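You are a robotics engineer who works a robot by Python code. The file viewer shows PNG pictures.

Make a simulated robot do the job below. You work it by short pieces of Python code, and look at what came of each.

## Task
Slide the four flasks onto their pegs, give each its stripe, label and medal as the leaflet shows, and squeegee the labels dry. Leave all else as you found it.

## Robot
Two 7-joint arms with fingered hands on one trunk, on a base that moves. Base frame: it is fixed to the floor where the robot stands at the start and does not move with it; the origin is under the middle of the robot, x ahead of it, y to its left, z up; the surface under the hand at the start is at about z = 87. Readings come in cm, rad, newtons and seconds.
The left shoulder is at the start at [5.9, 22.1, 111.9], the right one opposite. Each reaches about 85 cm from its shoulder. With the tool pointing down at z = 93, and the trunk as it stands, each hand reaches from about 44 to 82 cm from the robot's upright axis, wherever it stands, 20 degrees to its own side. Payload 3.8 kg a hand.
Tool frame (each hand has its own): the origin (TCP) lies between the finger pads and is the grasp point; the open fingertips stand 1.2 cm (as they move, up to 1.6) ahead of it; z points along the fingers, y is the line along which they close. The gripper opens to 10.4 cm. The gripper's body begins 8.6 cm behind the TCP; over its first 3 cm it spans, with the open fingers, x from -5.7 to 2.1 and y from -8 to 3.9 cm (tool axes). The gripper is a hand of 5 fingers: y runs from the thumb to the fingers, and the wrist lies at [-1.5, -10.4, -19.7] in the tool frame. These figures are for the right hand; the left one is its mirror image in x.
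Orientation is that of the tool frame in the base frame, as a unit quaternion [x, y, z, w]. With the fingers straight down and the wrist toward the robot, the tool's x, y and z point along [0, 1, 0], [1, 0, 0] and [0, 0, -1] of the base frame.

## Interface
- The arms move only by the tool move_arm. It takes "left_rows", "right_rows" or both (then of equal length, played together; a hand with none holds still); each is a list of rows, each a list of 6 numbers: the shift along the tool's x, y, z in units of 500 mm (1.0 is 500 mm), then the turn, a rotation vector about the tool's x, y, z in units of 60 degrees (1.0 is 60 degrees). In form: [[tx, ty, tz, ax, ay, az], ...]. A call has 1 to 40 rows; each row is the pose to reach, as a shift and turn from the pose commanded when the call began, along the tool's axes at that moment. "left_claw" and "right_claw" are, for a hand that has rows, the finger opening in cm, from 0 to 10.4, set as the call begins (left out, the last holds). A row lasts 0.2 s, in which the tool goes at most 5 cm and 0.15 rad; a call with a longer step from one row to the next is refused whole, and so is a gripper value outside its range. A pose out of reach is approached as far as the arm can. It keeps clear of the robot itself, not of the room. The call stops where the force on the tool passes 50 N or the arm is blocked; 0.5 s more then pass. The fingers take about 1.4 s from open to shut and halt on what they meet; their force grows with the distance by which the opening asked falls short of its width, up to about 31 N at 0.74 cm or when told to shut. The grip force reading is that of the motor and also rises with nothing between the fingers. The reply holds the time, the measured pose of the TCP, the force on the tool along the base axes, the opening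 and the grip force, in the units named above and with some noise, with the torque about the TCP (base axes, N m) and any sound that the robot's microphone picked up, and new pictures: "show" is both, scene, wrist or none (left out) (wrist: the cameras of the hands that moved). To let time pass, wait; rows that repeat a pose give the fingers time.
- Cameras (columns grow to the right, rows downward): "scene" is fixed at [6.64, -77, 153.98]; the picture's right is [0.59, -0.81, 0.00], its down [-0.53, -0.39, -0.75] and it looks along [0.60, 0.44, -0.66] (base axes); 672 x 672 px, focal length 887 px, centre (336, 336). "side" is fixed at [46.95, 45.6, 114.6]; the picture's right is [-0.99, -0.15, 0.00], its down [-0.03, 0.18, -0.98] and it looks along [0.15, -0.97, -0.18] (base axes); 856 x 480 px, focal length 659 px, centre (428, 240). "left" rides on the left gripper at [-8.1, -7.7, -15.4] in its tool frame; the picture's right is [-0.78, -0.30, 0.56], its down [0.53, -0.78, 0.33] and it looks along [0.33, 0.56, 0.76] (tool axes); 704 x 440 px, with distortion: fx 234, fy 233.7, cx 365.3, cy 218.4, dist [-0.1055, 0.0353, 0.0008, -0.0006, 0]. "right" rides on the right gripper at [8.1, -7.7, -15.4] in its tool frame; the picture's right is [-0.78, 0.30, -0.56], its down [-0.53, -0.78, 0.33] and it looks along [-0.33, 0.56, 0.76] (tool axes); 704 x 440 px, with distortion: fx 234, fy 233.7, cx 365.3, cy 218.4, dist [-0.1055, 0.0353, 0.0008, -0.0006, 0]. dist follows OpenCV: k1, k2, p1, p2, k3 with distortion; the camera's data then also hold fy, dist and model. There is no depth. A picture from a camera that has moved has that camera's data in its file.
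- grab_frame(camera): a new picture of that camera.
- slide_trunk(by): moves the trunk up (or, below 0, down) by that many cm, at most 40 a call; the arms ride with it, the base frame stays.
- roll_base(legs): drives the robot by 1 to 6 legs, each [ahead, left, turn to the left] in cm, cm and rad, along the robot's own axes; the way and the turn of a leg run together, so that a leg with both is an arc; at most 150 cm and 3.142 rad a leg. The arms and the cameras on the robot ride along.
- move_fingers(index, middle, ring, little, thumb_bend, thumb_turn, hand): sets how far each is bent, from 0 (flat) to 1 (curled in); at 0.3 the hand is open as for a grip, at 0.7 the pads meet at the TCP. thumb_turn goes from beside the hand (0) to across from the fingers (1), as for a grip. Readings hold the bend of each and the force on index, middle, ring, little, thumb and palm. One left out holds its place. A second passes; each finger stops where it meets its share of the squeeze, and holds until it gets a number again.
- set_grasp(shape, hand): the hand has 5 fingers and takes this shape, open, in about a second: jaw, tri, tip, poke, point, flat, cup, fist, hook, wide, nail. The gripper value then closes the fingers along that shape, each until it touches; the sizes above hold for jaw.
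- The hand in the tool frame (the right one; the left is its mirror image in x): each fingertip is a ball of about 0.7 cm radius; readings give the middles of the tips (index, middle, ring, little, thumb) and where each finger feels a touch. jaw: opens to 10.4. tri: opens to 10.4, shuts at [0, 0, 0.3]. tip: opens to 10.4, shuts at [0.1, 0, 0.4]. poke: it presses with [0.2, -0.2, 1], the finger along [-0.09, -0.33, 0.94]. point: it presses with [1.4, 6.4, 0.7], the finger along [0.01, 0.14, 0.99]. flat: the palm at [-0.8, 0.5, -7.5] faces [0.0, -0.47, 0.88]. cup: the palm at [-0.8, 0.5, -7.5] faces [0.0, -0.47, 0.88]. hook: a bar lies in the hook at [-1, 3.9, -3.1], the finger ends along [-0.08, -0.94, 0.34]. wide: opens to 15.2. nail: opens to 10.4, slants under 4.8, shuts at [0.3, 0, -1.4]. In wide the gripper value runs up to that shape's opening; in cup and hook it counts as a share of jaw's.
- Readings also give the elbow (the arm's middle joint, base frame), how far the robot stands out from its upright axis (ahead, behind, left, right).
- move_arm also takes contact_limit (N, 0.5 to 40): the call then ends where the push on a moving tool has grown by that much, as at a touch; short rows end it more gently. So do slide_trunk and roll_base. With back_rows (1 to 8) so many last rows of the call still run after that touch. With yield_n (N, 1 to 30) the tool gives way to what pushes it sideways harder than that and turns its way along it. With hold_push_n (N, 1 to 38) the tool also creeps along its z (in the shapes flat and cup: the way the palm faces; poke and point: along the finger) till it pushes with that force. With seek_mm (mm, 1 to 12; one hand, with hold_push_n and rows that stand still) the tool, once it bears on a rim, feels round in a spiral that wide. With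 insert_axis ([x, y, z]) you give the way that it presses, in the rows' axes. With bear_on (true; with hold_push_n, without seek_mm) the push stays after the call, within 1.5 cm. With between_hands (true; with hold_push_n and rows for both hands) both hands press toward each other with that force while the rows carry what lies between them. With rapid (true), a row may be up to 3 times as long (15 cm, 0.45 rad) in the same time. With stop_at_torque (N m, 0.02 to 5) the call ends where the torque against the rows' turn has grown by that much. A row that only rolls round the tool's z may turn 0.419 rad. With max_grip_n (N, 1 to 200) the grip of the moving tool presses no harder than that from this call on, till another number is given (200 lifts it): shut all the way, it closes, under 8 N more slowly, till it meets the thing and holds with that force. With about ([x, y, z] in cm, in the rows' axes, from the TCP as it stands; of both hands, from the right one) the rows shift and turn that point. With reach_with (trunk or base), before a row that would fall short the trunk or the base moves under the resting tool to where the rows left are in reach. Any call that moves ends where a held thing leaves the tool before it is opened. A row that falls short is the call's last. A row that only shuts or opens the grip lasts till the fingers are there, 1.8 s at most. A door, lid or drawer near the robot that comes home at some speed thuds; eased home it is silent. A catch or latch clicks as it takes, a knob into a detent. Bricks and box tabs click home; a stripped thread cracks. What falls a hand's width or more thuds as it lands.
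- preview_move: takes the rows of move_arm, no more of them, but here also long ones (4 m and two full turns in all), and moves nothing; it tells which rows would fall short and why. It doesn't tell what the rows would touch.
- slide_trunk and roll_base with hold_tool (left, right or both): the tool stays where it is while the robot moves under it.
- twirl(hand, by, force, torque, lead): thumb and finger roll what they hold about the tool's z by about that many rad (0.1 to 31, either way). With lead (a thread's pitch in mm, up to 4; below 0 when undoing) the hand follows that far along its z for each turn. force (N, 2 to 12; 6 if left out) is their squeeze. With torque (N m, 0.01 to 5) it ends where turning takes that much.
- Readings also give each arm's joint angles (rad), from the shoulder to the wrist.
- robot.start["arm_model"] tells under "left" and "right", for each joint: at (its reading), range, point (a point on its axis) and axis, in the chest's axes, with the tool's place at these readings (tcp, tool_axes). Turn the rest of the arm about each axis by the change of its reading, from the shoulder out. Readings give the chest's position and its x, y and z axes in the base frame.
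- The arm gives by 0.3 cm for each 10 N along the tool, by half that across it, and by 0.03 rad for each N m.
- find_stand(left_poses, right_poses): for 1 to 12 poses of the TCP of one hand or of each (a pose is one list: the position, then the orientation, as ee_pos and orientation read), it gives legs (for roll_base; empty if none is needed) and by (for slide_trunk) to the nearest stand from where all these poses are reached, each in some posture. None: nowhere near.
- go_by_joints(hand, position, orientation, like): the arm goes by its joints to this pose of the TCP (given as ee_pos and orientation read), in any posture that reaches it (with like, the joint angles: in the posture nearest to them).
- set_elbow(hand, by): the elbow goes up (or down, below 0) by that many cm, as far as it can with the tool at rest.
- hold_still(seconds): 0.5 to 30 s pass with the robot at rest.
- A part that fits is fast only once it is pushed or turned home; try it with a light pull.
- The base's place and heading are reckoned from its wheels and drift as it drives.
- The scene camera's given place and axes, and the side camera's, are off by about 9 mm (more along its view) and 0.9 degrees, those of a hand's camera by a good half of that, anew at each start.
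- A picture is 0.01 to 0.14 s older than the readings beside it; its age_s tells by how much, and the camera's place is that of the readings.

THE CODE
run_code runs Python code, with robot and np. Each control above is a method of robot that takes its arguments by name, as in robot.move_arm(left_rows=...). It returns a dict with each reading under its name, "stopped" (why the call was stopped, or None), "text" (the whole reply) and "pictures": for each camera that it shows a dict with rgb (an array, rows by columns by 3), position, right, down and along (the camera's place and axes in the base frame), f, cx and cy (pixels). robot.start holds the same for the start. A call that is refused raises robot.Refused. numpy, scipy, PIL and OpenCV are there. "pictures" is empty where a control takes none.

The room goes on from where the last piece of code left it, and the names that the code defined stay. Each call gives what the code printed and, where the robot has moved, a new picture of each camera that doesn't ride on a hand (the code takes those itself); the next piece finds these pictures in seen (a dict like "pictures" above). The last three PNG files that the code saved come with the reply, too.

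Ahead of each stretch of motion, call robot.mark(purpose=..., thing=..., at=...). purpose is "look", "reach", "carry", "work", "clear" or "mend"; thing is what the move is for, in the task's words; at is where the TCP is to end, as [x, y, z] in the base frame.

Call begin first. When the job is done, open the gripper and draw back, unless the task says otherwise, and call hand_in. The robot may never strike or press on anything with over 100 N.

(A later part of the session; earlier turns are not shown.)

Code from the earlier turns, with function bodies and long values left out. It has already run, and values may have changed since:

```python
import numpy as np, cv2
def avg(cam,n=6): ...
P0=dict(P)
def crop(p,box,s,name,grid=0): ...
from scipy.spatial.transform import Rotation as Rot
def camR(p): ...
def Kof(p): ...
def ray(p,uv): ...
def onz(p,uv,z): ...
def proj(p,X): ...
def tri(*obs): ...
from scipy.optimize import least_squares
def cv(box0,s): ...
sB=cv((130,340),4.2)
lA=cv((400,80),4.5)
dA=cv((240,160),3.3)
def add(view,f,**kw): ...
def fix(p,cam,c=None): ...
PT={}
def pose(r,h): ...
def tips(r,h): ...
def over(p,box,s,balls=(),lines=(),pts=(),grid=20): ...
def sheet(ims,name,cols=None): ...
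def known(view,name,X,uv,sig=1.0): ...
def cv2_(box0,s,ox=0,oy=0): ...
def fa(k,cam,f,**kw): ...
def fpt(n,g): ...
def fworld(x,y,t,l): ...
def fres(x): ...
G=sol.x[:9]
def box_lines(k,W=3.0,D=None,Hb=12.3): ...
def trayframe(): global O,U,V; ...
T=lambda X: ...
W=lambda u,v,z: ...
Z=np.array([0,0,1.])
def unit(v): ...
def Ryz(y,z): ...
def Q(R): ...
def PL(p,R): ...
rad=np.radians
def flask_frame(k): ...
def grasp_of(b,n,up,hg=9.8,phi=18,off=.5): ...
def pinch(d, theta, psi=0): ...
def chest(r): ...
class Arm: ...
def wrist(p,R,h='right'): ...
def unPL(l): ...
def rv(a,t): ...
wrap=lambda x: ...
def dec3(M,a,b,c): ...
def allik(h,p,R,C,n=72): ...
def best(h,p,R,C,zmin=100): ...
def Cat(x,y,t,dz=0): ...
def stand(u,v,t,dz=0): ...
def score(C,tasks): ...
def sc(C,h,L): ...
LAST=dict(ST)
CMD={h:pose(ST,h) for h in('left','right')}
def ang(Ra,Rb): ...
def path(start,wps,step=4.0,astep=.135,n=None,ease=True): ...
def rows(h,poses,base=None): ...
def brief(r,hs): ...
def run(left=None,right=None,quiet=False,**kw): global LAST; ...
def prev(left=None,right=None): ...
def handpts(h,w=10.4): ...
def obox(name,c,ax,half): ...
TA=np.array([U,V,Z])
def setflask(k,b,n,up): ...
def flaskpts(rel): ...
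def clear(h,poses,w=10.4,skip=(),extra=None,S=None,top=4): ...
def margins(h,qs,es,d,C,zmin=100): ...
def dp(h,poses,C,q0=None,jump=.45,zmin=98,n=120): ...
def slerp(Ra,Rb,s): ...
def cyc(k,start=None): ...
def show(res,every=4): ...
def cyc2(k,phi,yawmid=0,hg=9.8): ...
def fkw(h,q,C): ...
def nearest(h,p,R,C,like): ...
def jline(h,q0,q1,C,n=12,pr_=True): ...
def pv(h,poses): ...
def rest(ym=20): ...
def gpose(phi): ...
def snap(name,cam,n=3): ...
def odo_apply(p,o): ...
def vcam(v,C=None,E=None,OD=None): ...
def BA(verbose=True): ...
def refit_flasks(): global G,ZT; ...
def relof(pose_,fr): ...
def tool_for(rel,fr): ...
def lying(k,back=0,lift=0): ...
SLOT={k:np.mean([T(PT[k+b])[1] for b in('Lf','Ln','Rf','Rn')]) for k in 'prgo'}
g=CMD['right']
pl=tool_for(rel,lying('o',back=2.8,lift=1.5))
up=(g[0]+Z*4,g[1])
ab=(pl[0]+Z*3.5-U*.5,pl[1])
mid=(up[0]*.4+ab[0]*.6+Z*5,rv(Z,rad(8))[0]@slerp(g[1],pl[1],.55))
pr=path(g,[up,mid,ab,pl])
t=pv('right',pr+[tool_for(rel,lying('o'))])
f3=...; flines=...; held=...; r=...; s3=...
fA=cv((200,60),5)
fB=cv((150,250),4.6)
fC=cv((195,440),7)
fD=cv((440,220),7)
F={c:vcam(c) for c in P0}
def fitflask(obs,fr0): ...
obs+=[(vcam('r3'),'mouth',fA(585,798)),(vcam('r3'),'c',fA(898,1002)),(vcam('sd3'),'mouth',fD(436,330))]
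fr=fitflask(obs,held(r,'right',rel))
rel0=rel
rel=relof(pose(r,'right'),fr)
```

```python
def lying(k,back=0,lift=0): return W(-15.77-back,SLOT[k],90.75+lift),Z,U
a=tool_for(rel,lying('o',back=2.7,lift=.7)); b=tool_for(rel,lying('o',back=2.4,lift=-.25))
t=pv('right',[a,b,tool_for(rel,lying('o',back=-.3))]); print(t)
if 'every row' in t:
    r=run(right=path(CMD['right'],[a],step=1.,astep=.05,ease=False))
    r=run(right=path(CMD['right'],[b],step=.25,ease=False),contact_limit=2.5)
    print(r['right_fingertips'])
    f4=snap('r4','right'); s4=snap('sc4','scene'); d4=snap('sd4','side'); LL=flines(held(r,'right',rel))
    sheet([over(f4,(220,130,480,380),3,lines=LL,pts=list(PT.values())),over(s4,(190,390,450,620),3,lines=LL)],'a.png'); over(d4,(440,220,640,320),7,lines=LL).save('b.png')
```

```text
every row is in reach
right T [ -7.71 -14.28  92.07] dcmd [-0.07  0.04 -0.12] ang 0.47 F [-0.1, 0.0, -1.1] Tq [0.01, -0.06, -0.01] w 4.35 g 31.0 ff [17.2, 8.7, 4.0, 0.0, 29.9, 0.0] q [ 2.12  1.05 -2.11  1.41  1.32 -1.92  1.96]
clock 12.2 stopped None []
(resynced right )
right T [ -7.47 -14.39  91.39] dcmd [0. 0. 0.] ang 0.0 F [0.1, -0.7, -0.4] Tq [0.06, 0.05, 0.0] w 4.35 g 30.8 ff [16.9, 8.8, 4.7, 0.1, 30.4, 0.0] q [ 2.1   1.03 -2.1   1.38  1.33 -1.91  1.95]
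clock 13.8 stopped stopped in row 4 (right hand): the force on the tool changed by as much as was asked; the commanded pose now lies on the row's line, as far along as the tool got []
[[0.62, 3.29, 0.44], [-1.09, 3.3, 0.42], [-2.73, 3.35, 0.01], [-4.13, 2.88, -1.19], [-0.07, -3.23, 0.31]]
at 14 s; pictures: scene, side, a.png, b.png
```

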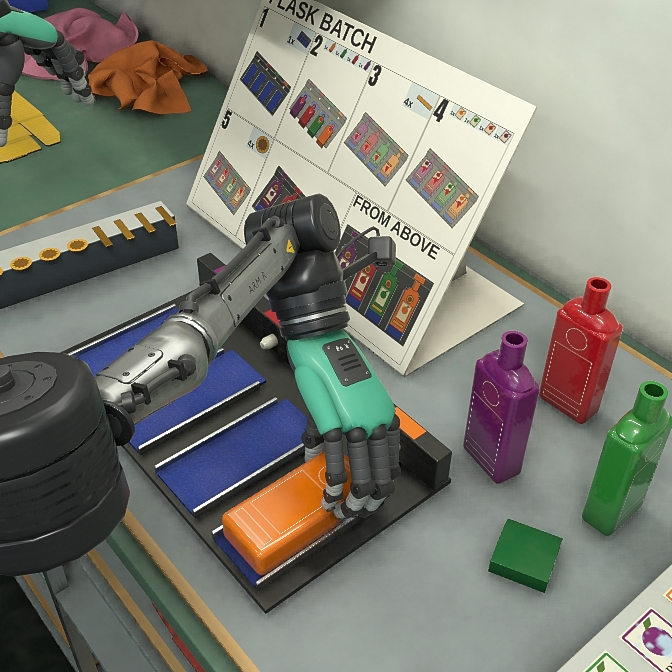

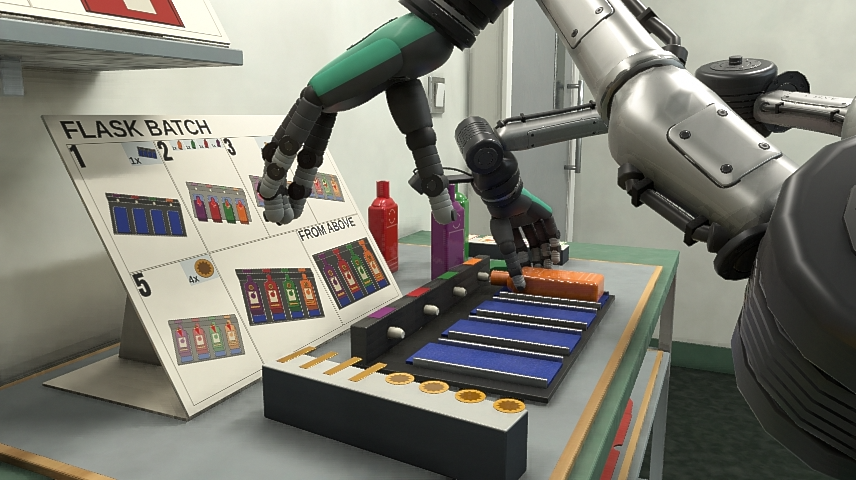

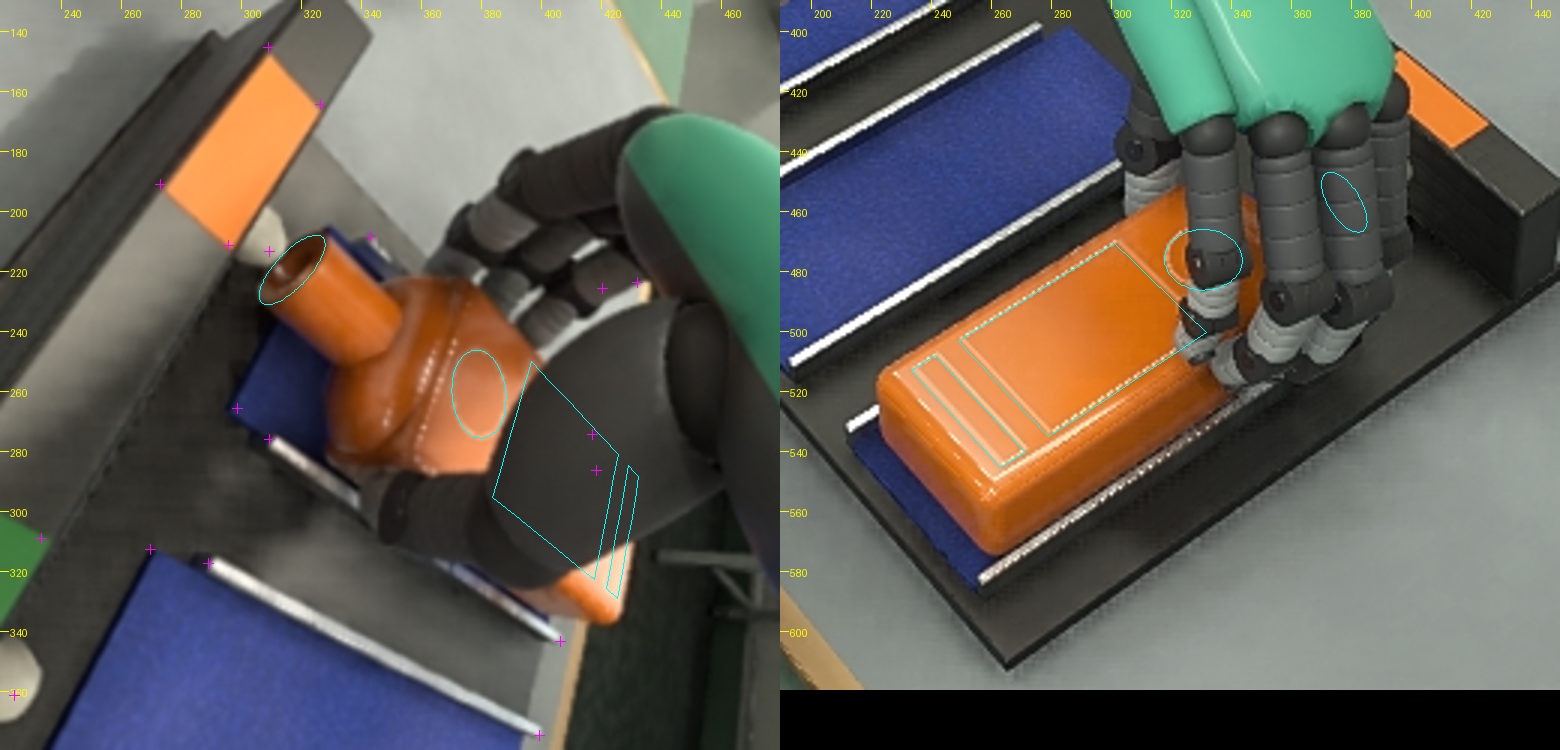

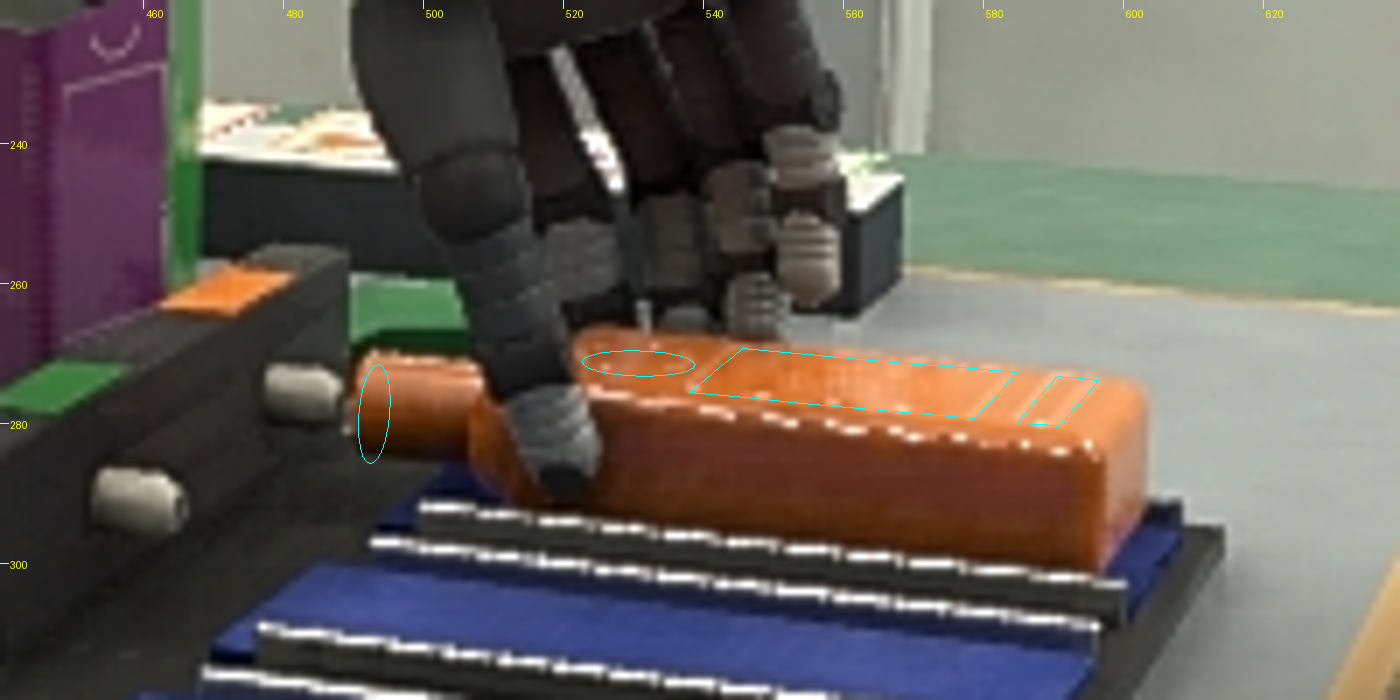

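```python
fr=held(LAST,'right',rel); print(T(fr[0]),T(fr[0]+fr[2]*G[1]))
p,R=CMD['right']; m=T(fr[0]+fr[2]*G[1])
a=(p+U*.6+V*(SLOT['o']-m[1])*.8+Z*.03,R); b=(a[0]+U*(-m[0]-.6+.4),R)
robot.mark(purpose='work',thing='orange flask onto its peg',at=b[0].tolist())
r=run(right=path(CMD['right'],[a,b],step=.4,ease=False),contact_limit=12)
print(r['text'][:300]); fr=held(LAST,'right',rel); print(T(fr[0]+fr[2]*G[1]))
f4=snap('r4','right'); s4=snap('sc4','scene'); d4=snap('sd4','side'); LL=flines(fr)
sheet([over(f4,(220,130,480,380),3,lines=LL,pts=list(PT.values())),over(s4,(190,390,450,620),3,lines=LL)],'a.png'); over(d4,(440,220,640,320),7,lines=LL).save('b.png')
```

```text
[-18.31 -14.33  90.74] [ -2.53 -14.27  90.61]
(resynced right )
right T [ -5.   -14.32  91.26] dcmd [0. 0. 0.] ang 0.0 F [-7.0, 0.7, 0.6] Tq [0.04, 0.07, -0.01] w 4.34 g 31.2 ff [16.1, 9.8, 4.7, 0.0, 30.2, 0.0] q [ 2.05  0.95 -2.09  1.23  1.33 -1.89  1.9 ]
clock 16.3 stopped stopped in row 8 (right hand): the force on the tool changed by as much as was asked; the commanded pose now lies on the row's line, as far along as the tool got []
clock: 16.3
left_ee_pos: [59.67, -2.08, 107.7]
left_orientation: [0.707, 0.708, 0.0, 0.0]
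left_wrist_force: [-0.7, 0.1, 0.6]
left_wrist_torque: [-0.04, -0.02, -0.02]
left_grip_width: 10.37
left_gripper_force: 0.1
left_shape: jaw
left_bend: [0.3, 0.3, 0.3, 0.3, 0.3, 0.97]
left_finger forces: [0.1, 0.
[ -0.06 -14.25  90.5 ]
at 16 s; pictures: scene, side, a.png, b.png
```

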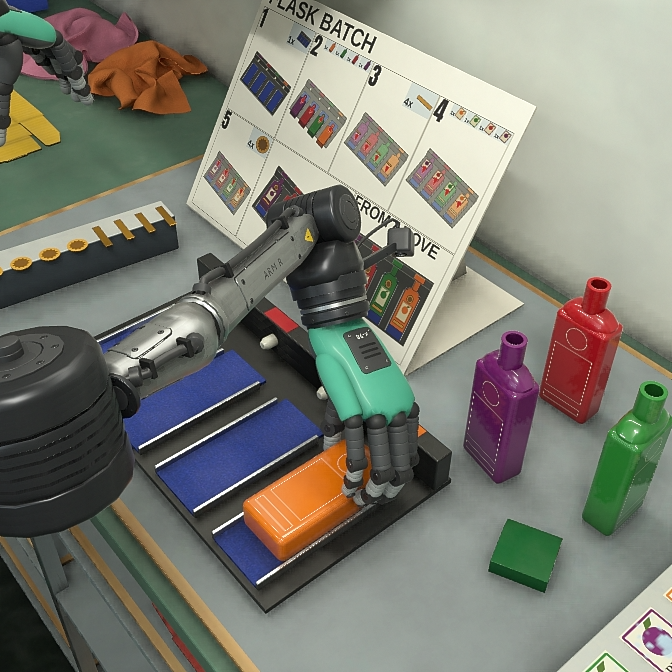

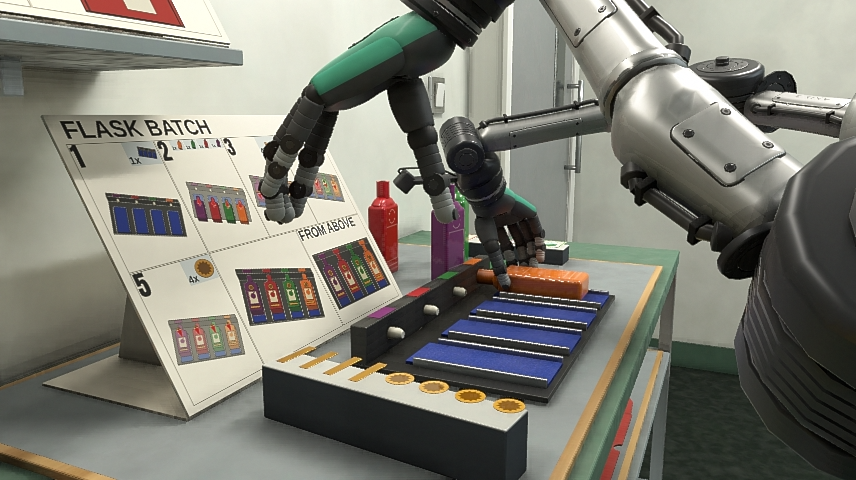

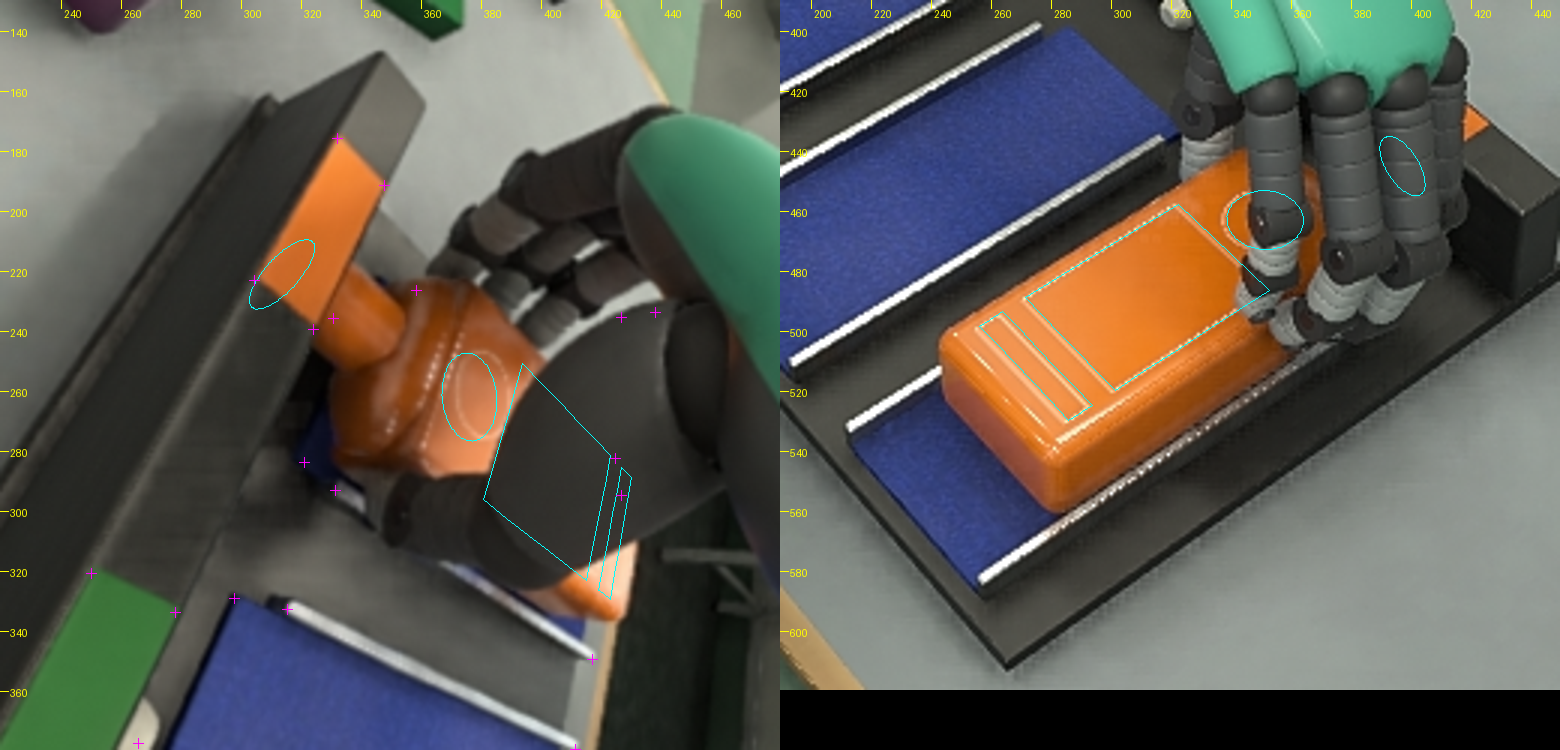

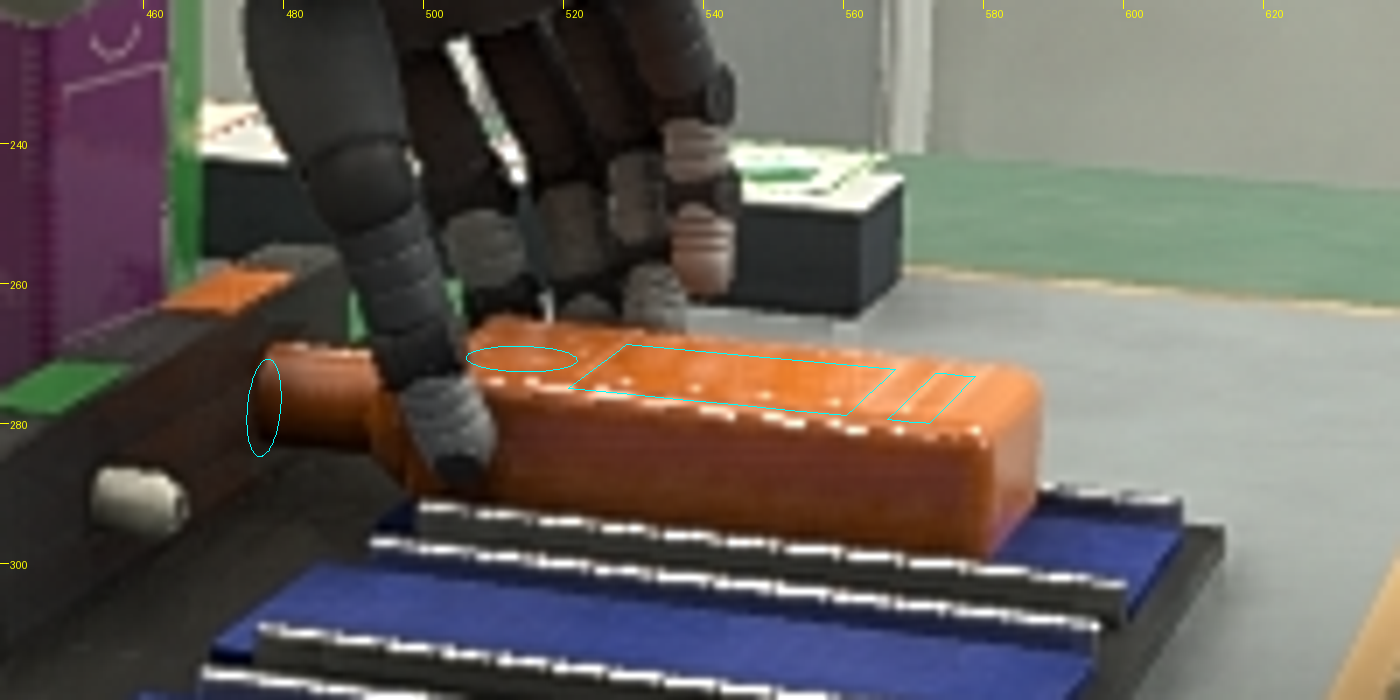

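```python
p,R=CMD['right']
r=run(right=path(CMD['right'],[(p+U*.3,R)],step=.1,ease=False),contact_limit=12)
sA_=snap('tmp','scene')
p1,R=CMD['right']
r=run(right=[(p-U*.1,R)]*3)
r=run(right=[(p-U*.2,R),(p-U*.3,R),(p-U*.4,R)],contact_limit=3)
sB_=snap('tmp','scene')
LL=flines(lying('o'))
sheet([over(x,(230,440,380,570),4,lines=LL) for x in (s4,sA_,sB_)],'a.png')
```

```text
right T [ -4.98 -14.29  91.27] dcmd [-0.27  0.1   0.01] ang 0.28 F [-12.1, 1.4, -2.2] Tq [0.0, 0.04, 0.02] w 4.38 g 31.2 ff [16.3, 10.0, 4.8, 0.0, 30.0, 0.1] q [ 2.04  0.94 -2.08  1.22  1.33 -1.89  1.9 ]
clock 17.2 stopped None []
right T [ -5.18 -14.24  91.28] dcmd [-0.06  0.09  0.02] ang 0.13 F [-6.0, 0.9, -1.4] Tq [0.02, 0.03, 0.05] w 4.39 g 30.9 ff [16.6, 9.7, 3.9, 0.0, 29.7, 0.1] q [ 2.05  0.95 -2.08  1.24  1.33 -1.89  1.9 ]
clock 17.8 stopped None []
right T [ -5.24 -14.22  91.29] dcmd [0.18 0.06 0.03] ang 0.27 F [-2.7, 0.9, 0.4] Tq [0.08, 0.04, 0.11] w 4.39 g 30.4 ff [16.9, 9.7, 4.0, 0.0, 29.9, 0.0] q [ 2.05  0.96 -2.08  1.25  1.33 -1.89  1.91]
clock 18.7 stopped None []
at 19 s; pictures: scene, side, a.png
```

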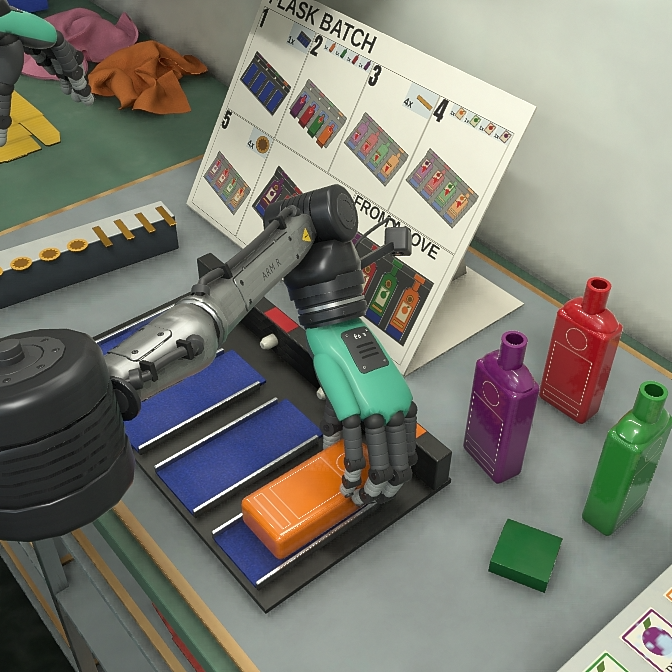

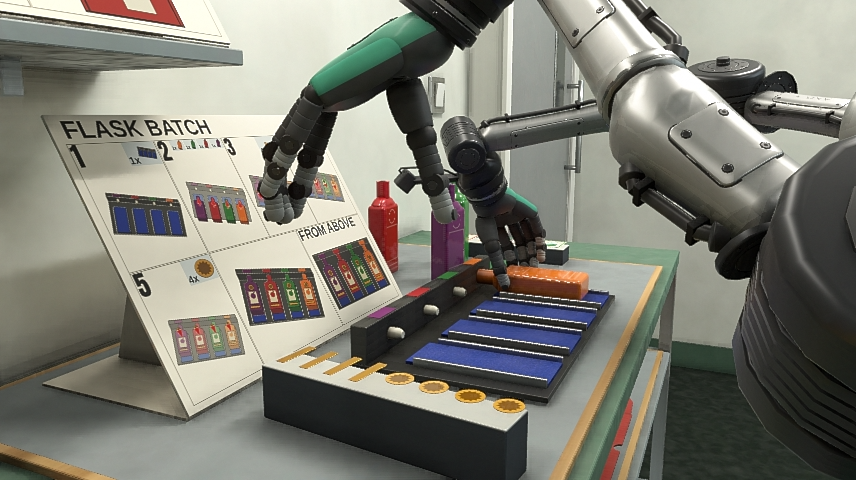

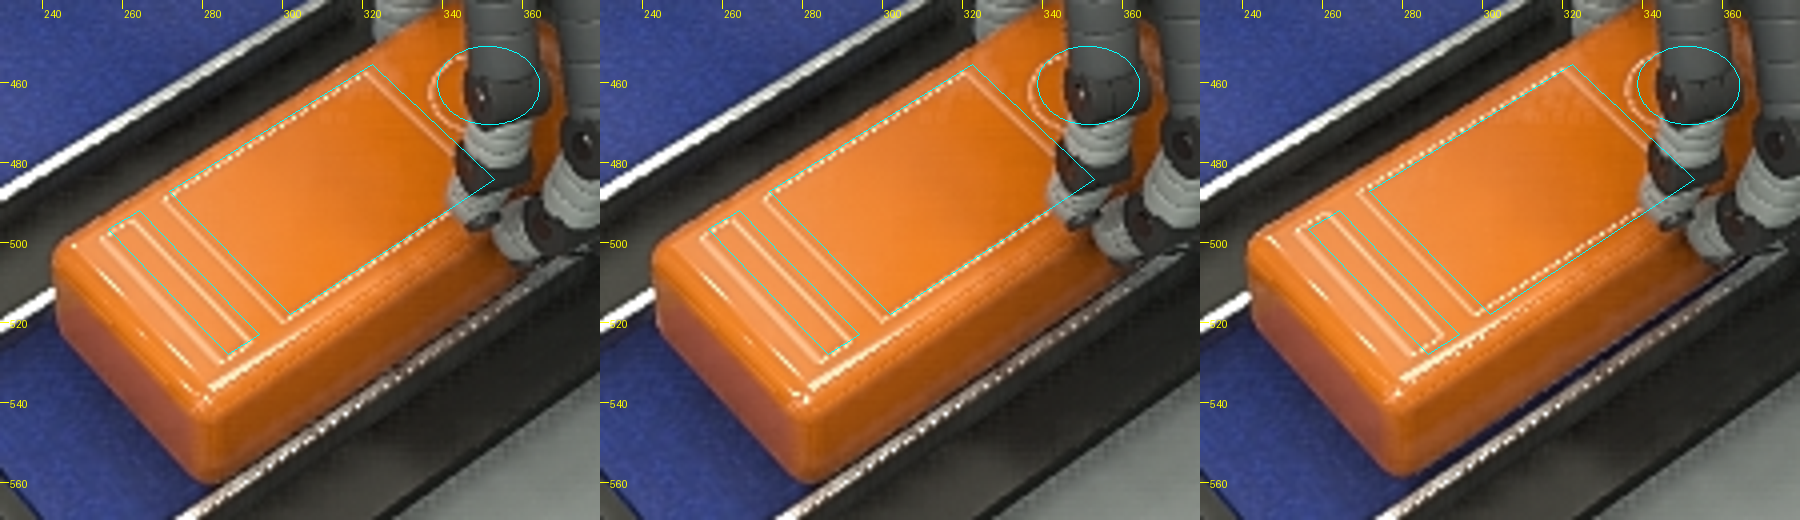

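```python
p2,R=CMD['right']
r=run(right=[(p2-U*x,R) for x in(.12,.24,.36,.36)],contact_limit=6)
sC_=snap('tmp','scene')
sheet([over(x,(230,440,380,570),4,lines=LL) for x in (sA_,sB_,sC_)],'a.png')
```

```text
right T [ -5.7  -14.25  91.39] dcmd [0.07 0.05 0.13] ang 0.51 F [0.5, -1.2, 2.1] Tq [0.12, -0.02, 0.11] w 4.43 g 31.2 ff [17.3, 9.9, 4.1, 0.0, 29.8, 0.0] q [ 2.06  0.98 -2.08  1.28  1.32 -1.9   1.92]
clock 19.7 stopped None []
at 20 s; pictures: scene, side, a.png
```

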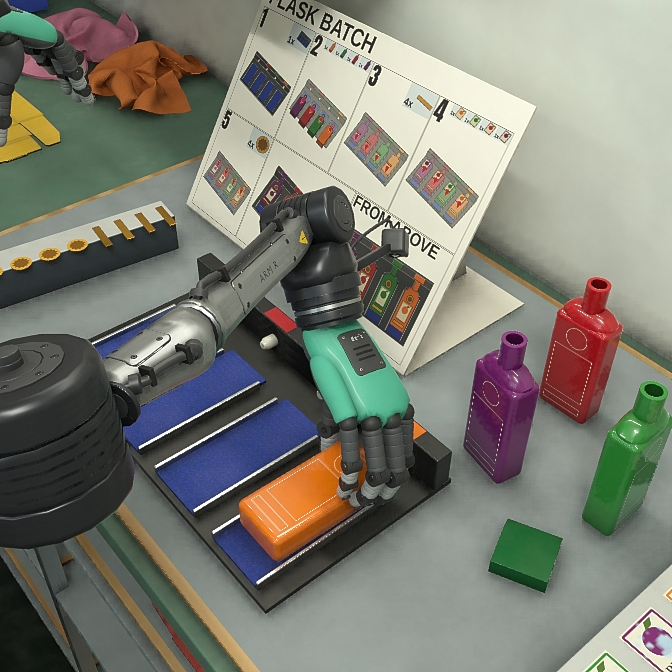

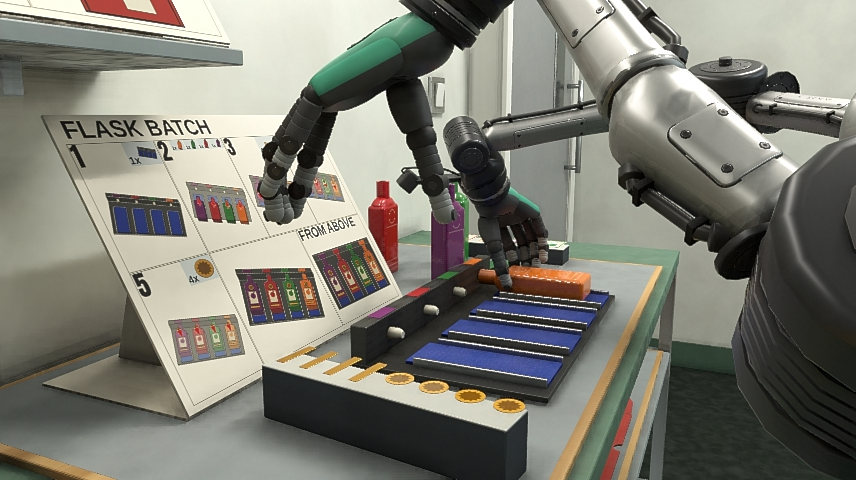

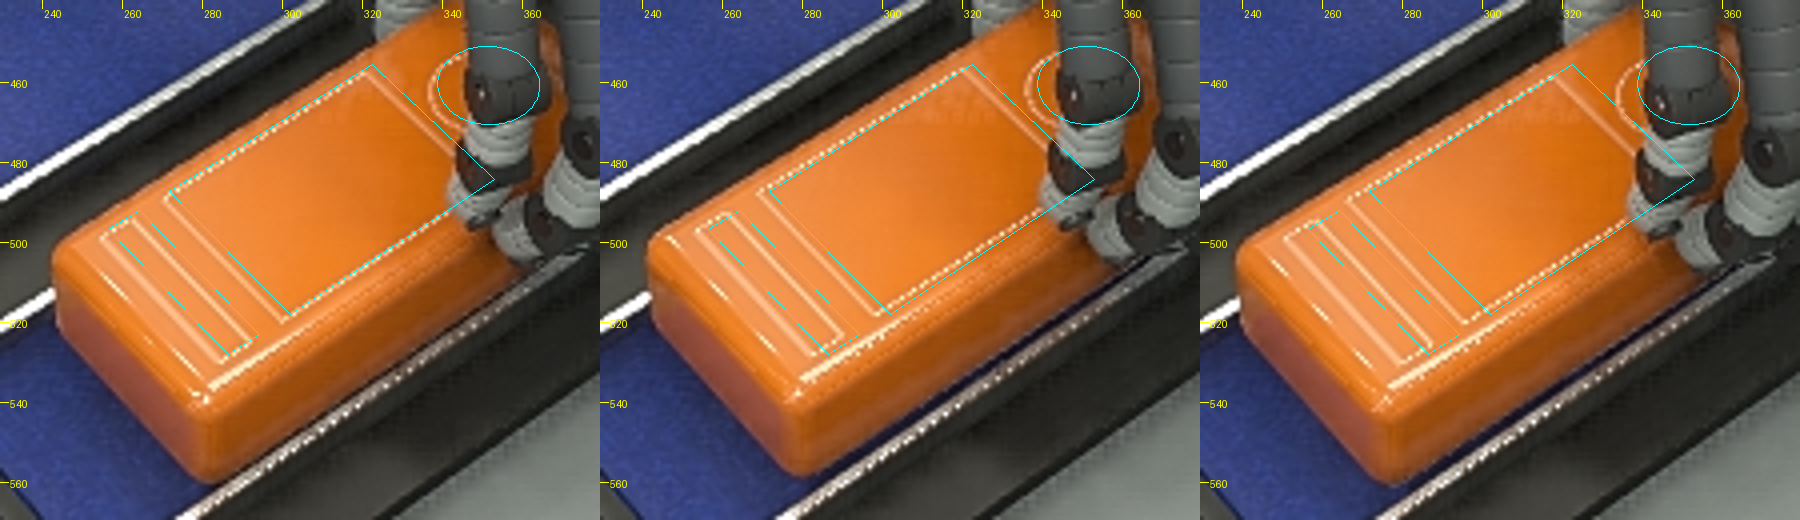

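```python
p3,R=CMD['right']; tgt=p3+U*2.0
r=run(right=path(CMD['right'],[(tgt,R)],step=.25,ease=False),contact_limit=26)
print(r['text'][-700:])
sD_=snap('tmp','scene'); dD_=snap('tmp','side')
sheet([over(x,(230,440,380,570),4,lines=LL) for x in (sA_,sD_)],'a.png'); sheet([over(x,(460,250,520,300),10,lines=LL,grid=10) for x in (F['side'],d4,dD_)],'b.png')
print(T(tri((vcam('scene'),sB(1289,511)),(vcam('r3'),fA(557,391)))[0]),T(tri((vcam('left'),lA(553,468)),(vcam('side'),dA(416,555)))[0]),T(onz(vcam('scene'),sB(1276,628),88.65)),T(onz(vcam('left'),lA(557,524),88.65)))
```

```text
(resynced right )
right T [ -4.79 -14.46  91.26] dcmd [0. 0. 0.] ang 0.0 F [-23.4, 6.8, -2.2] Tq [0.02, -0.02, -0.34] w 4.31 g 30.9 ff [15.7, 9.2, 4.5, 0.1, 29.9, 0.0] q [ 2.02  0.92 -2.07  1.17  1.33 -1.89  1.88]
clock 21.8 stopped None []
ht_finger forces: [15.7, 9.2, 4.5, 0.1, 29.9, 0.0]
right_fingertips: [[0.37, 3.24, 0.4], [-1.19, 3.26, 0.41], [-2.78, 3.29, 0.01], [-4.13, 2.88, -1.19], [-0.45, -3.27, 0.29]]
right_touch: [[0.43, 2.94, 0.39], [-1.14, 2.87, 0.36], [-2.77, 2.89, -0.01], -, [-0.52, -2.97, 0.3]]
right_joint angles: [2.019, 0.916, -2.07, 1.169, 1.333, -1.888, 1.881]
right_elbow: [25.22, -43.92, 115.64]
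right joints allow a turn about the tool's z of: [0.524, -2.967]
trunk travel left (down, up): [-19.8, 25.8]
robot x, y, heading: [-0.09, -0.38, 0.004]
stands out: [66.9, 31.6, 30.0, 56.3]
chest position: [1.78, 0.03, 112.34]
chest axes: [[0.9852, -0.0005, -0.1714], [0.0004, 1.0, -0.0007], [0.1714, 0.0006, 0.9852]]
[ -0.16 -19.32  92.85] [-0.13 19.38 92.85] [  0.06 -19.21  88.65] [ 0.02 19.33 88.65]
at 22 s; pictures: scene, side, a.png, b.png
```

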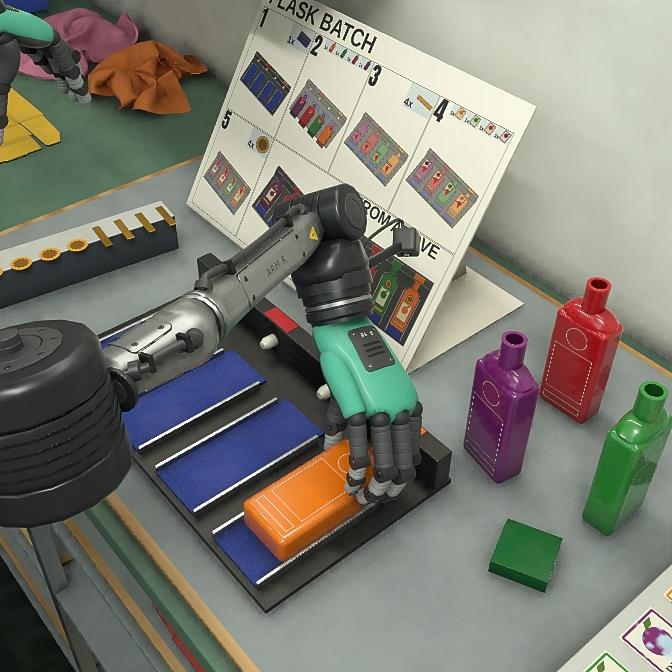

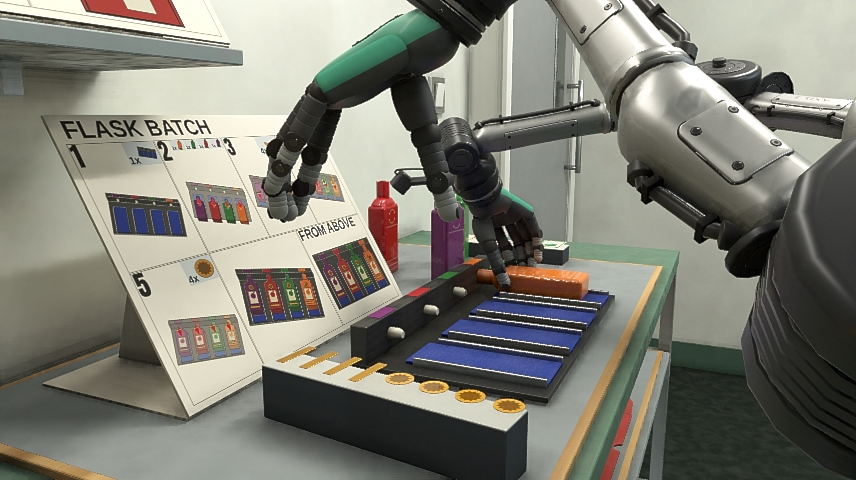

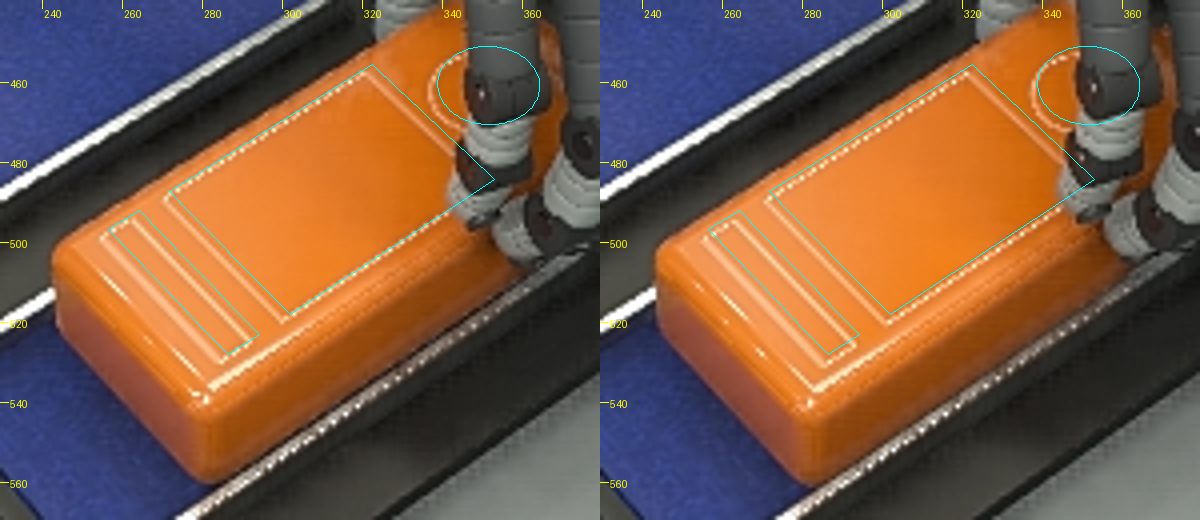

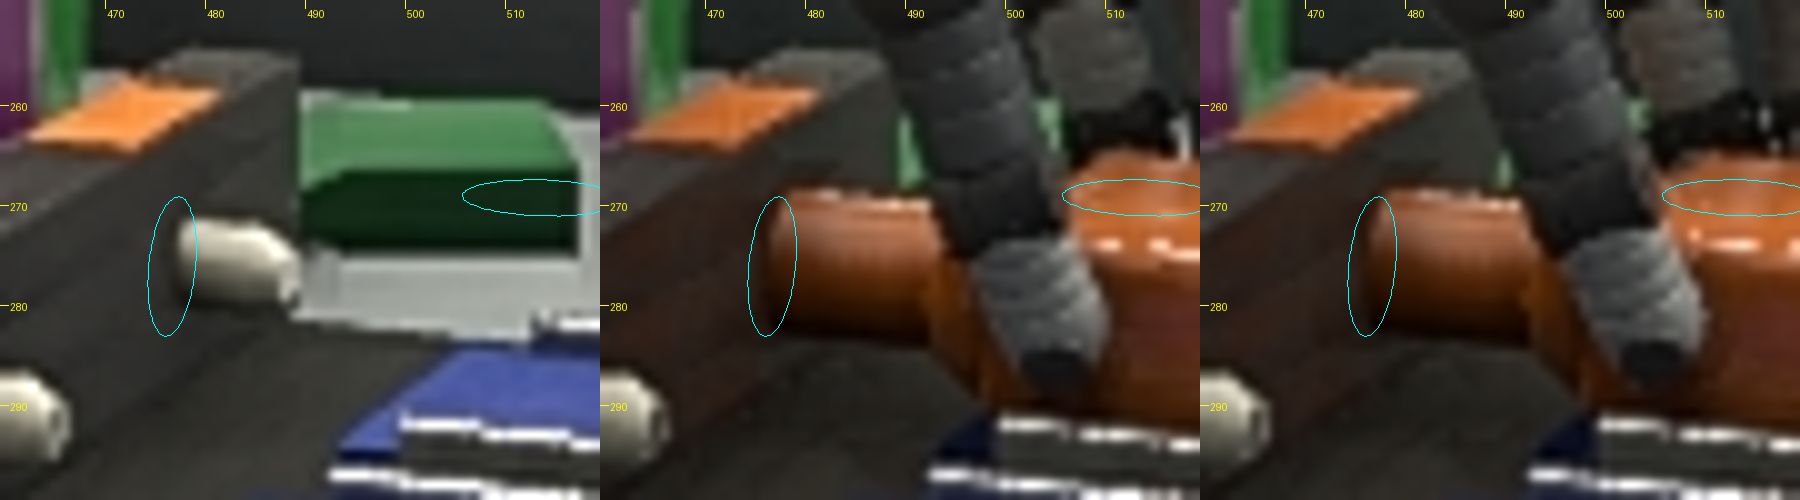

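```python
CMD['right']=(tgt,R)
r=run(right=[(tgt-U*x,R) for x in(.6,1.2,1.55,1.7,1.8,1.9,1.9,1.9)])
sE_=snap('tmp','scene')
sheet([over(x,(230,440,380,570),4,lines=LL) for x in (sD_,sE_)],'a.png')
```

```text
right T [ -5.64 -14.21  91.33] dcmd [0.05 0.1  0.07] ang 0.21 F [0.2, -0.2, -0.7] Tq [-0.01, 0.03, -0.01] w 4.36 g 30.6 ff [16.2, 9.5, 4.0, 0.1, 29.9, 0.1] q [ 2.05  0.98 -2.06  1.28  1.31 -1.9   1.92]
clock 24.2 stopped None []
at 24 s; pictures: scene, side, a.png
```

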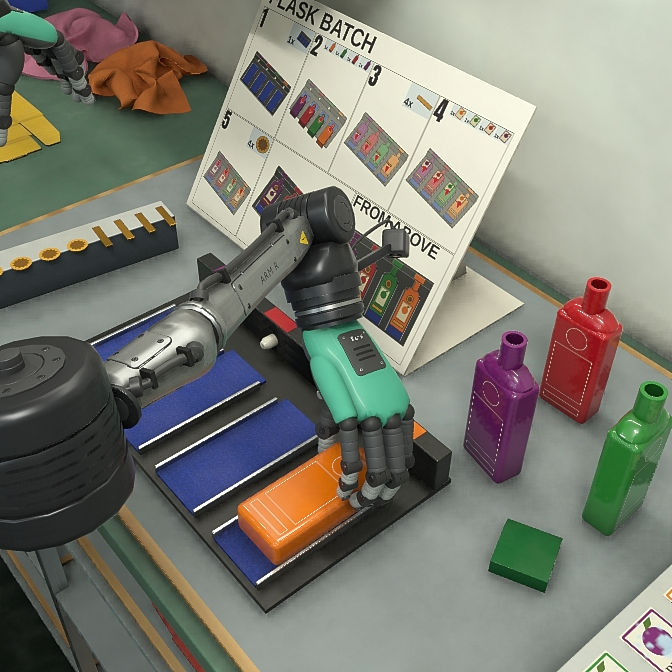

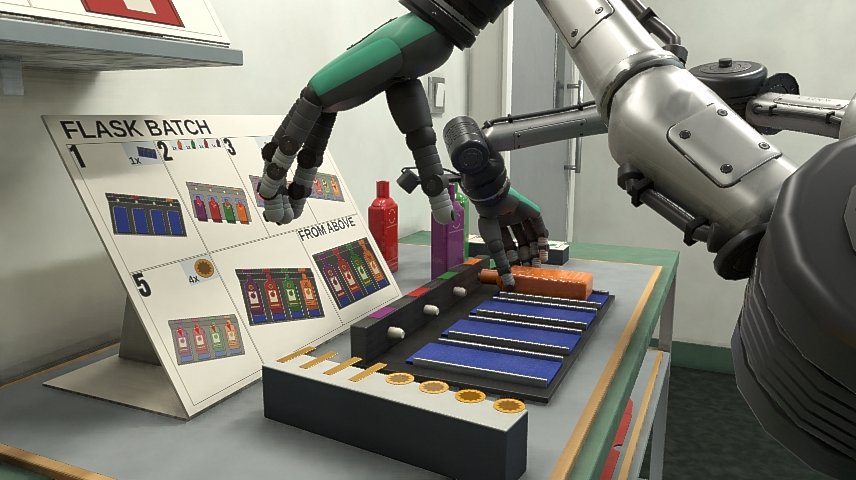

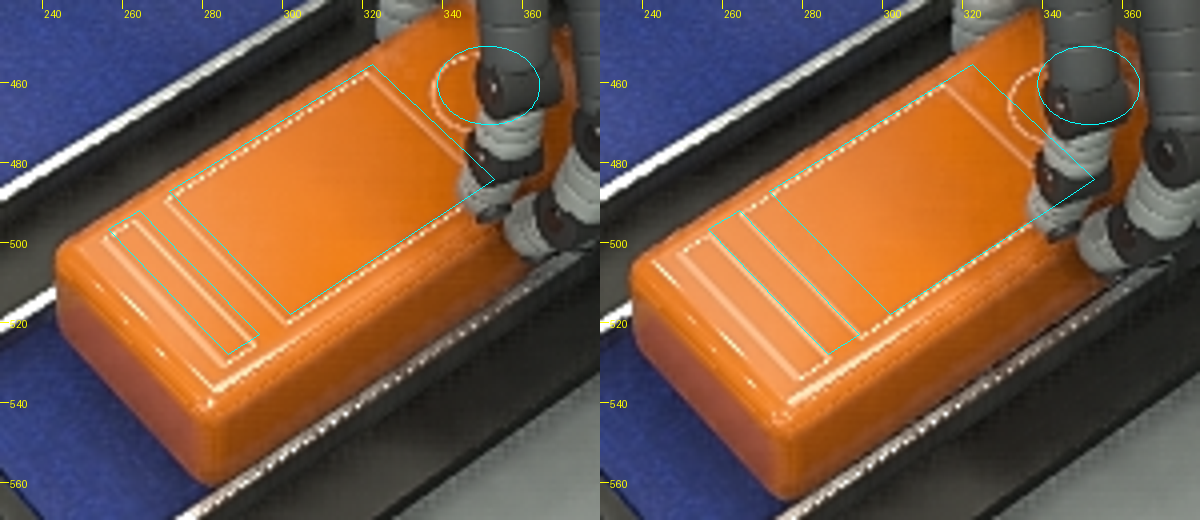

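```python
p,R=CMD['right']
r=run(right=path(CMD['right'],[(p+U*.9-Z*.03,R)],step=.3,ease=False),contact_limit=5)
p,R=CMD['right']
robot.mark(purpose='clear',thing='orange flask',at=(p+Z*10).tolist())
r=run(right=[(p,R)],right_claw=7.4)
r=run(right=path(CMD['right'],[(p+Z*5,R)],step=3,ease=False))
sE_=snap('tmp','scene'); f5=snap('r5','right')
sheet([over(sE_,(230,410,420,570),4,lines=LL),over(f5,(220,130,480,380),3,lines=LL,pts=list(PT.values()))],'a.png')
```

```text
(resynced right )
right T [ -4.99 -14.11  91.31] dcmd [0. 0. 0.] ang 0.0 F [-2.1, 1.8, -1.8] Tq [-0.02, 0.0, -0.1] w 4.36 g 31.5 ff [15.6, 9.6, 4.4, 0.0, 30.2, 0.0] q [ 2.03  0.95 -2.05  1.23  1.32 -1.89  1.9 ]
clock 25.9 stopped stopped in row 4 (right hand): the force on the tool changed by as much as was asked; the commanded pose now lies on the row's line, as far along as the tool got []
right T [ -4.94 -14.28  91.4 ] dcmd [ 0.01 -0.18  0.09] ang 0.11 F [0.6, 1.1, 0.2] Tq [0.03, -0.01, -0.01] w 7.31 g 0.0 ff [0.1, 0.1, 0.1, 0.1, 0.0, 0.0] q [ 2.03  0.96 -2.05  1.23  1.31 -1.89  1.89]
clock 27.4 stopped None []
right T [ -4.75 -14.31  96.49] dcmd [ 0.18 -0.26  0.18] ang 0.11 F [0.4, -0.3, -0.4] Tq [-0.02, 0.01, 0.01] w 7.29 g 0.1 ff [0.1, 0.0, 0.1, 0.0, 0.1, 0.0] q [ 2.11  0.95 -2.01  1.22  1.29 -1.98  1.83]
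clock 28.4 stopped None []
at 28 s; pictures: scene, side, a.png
```

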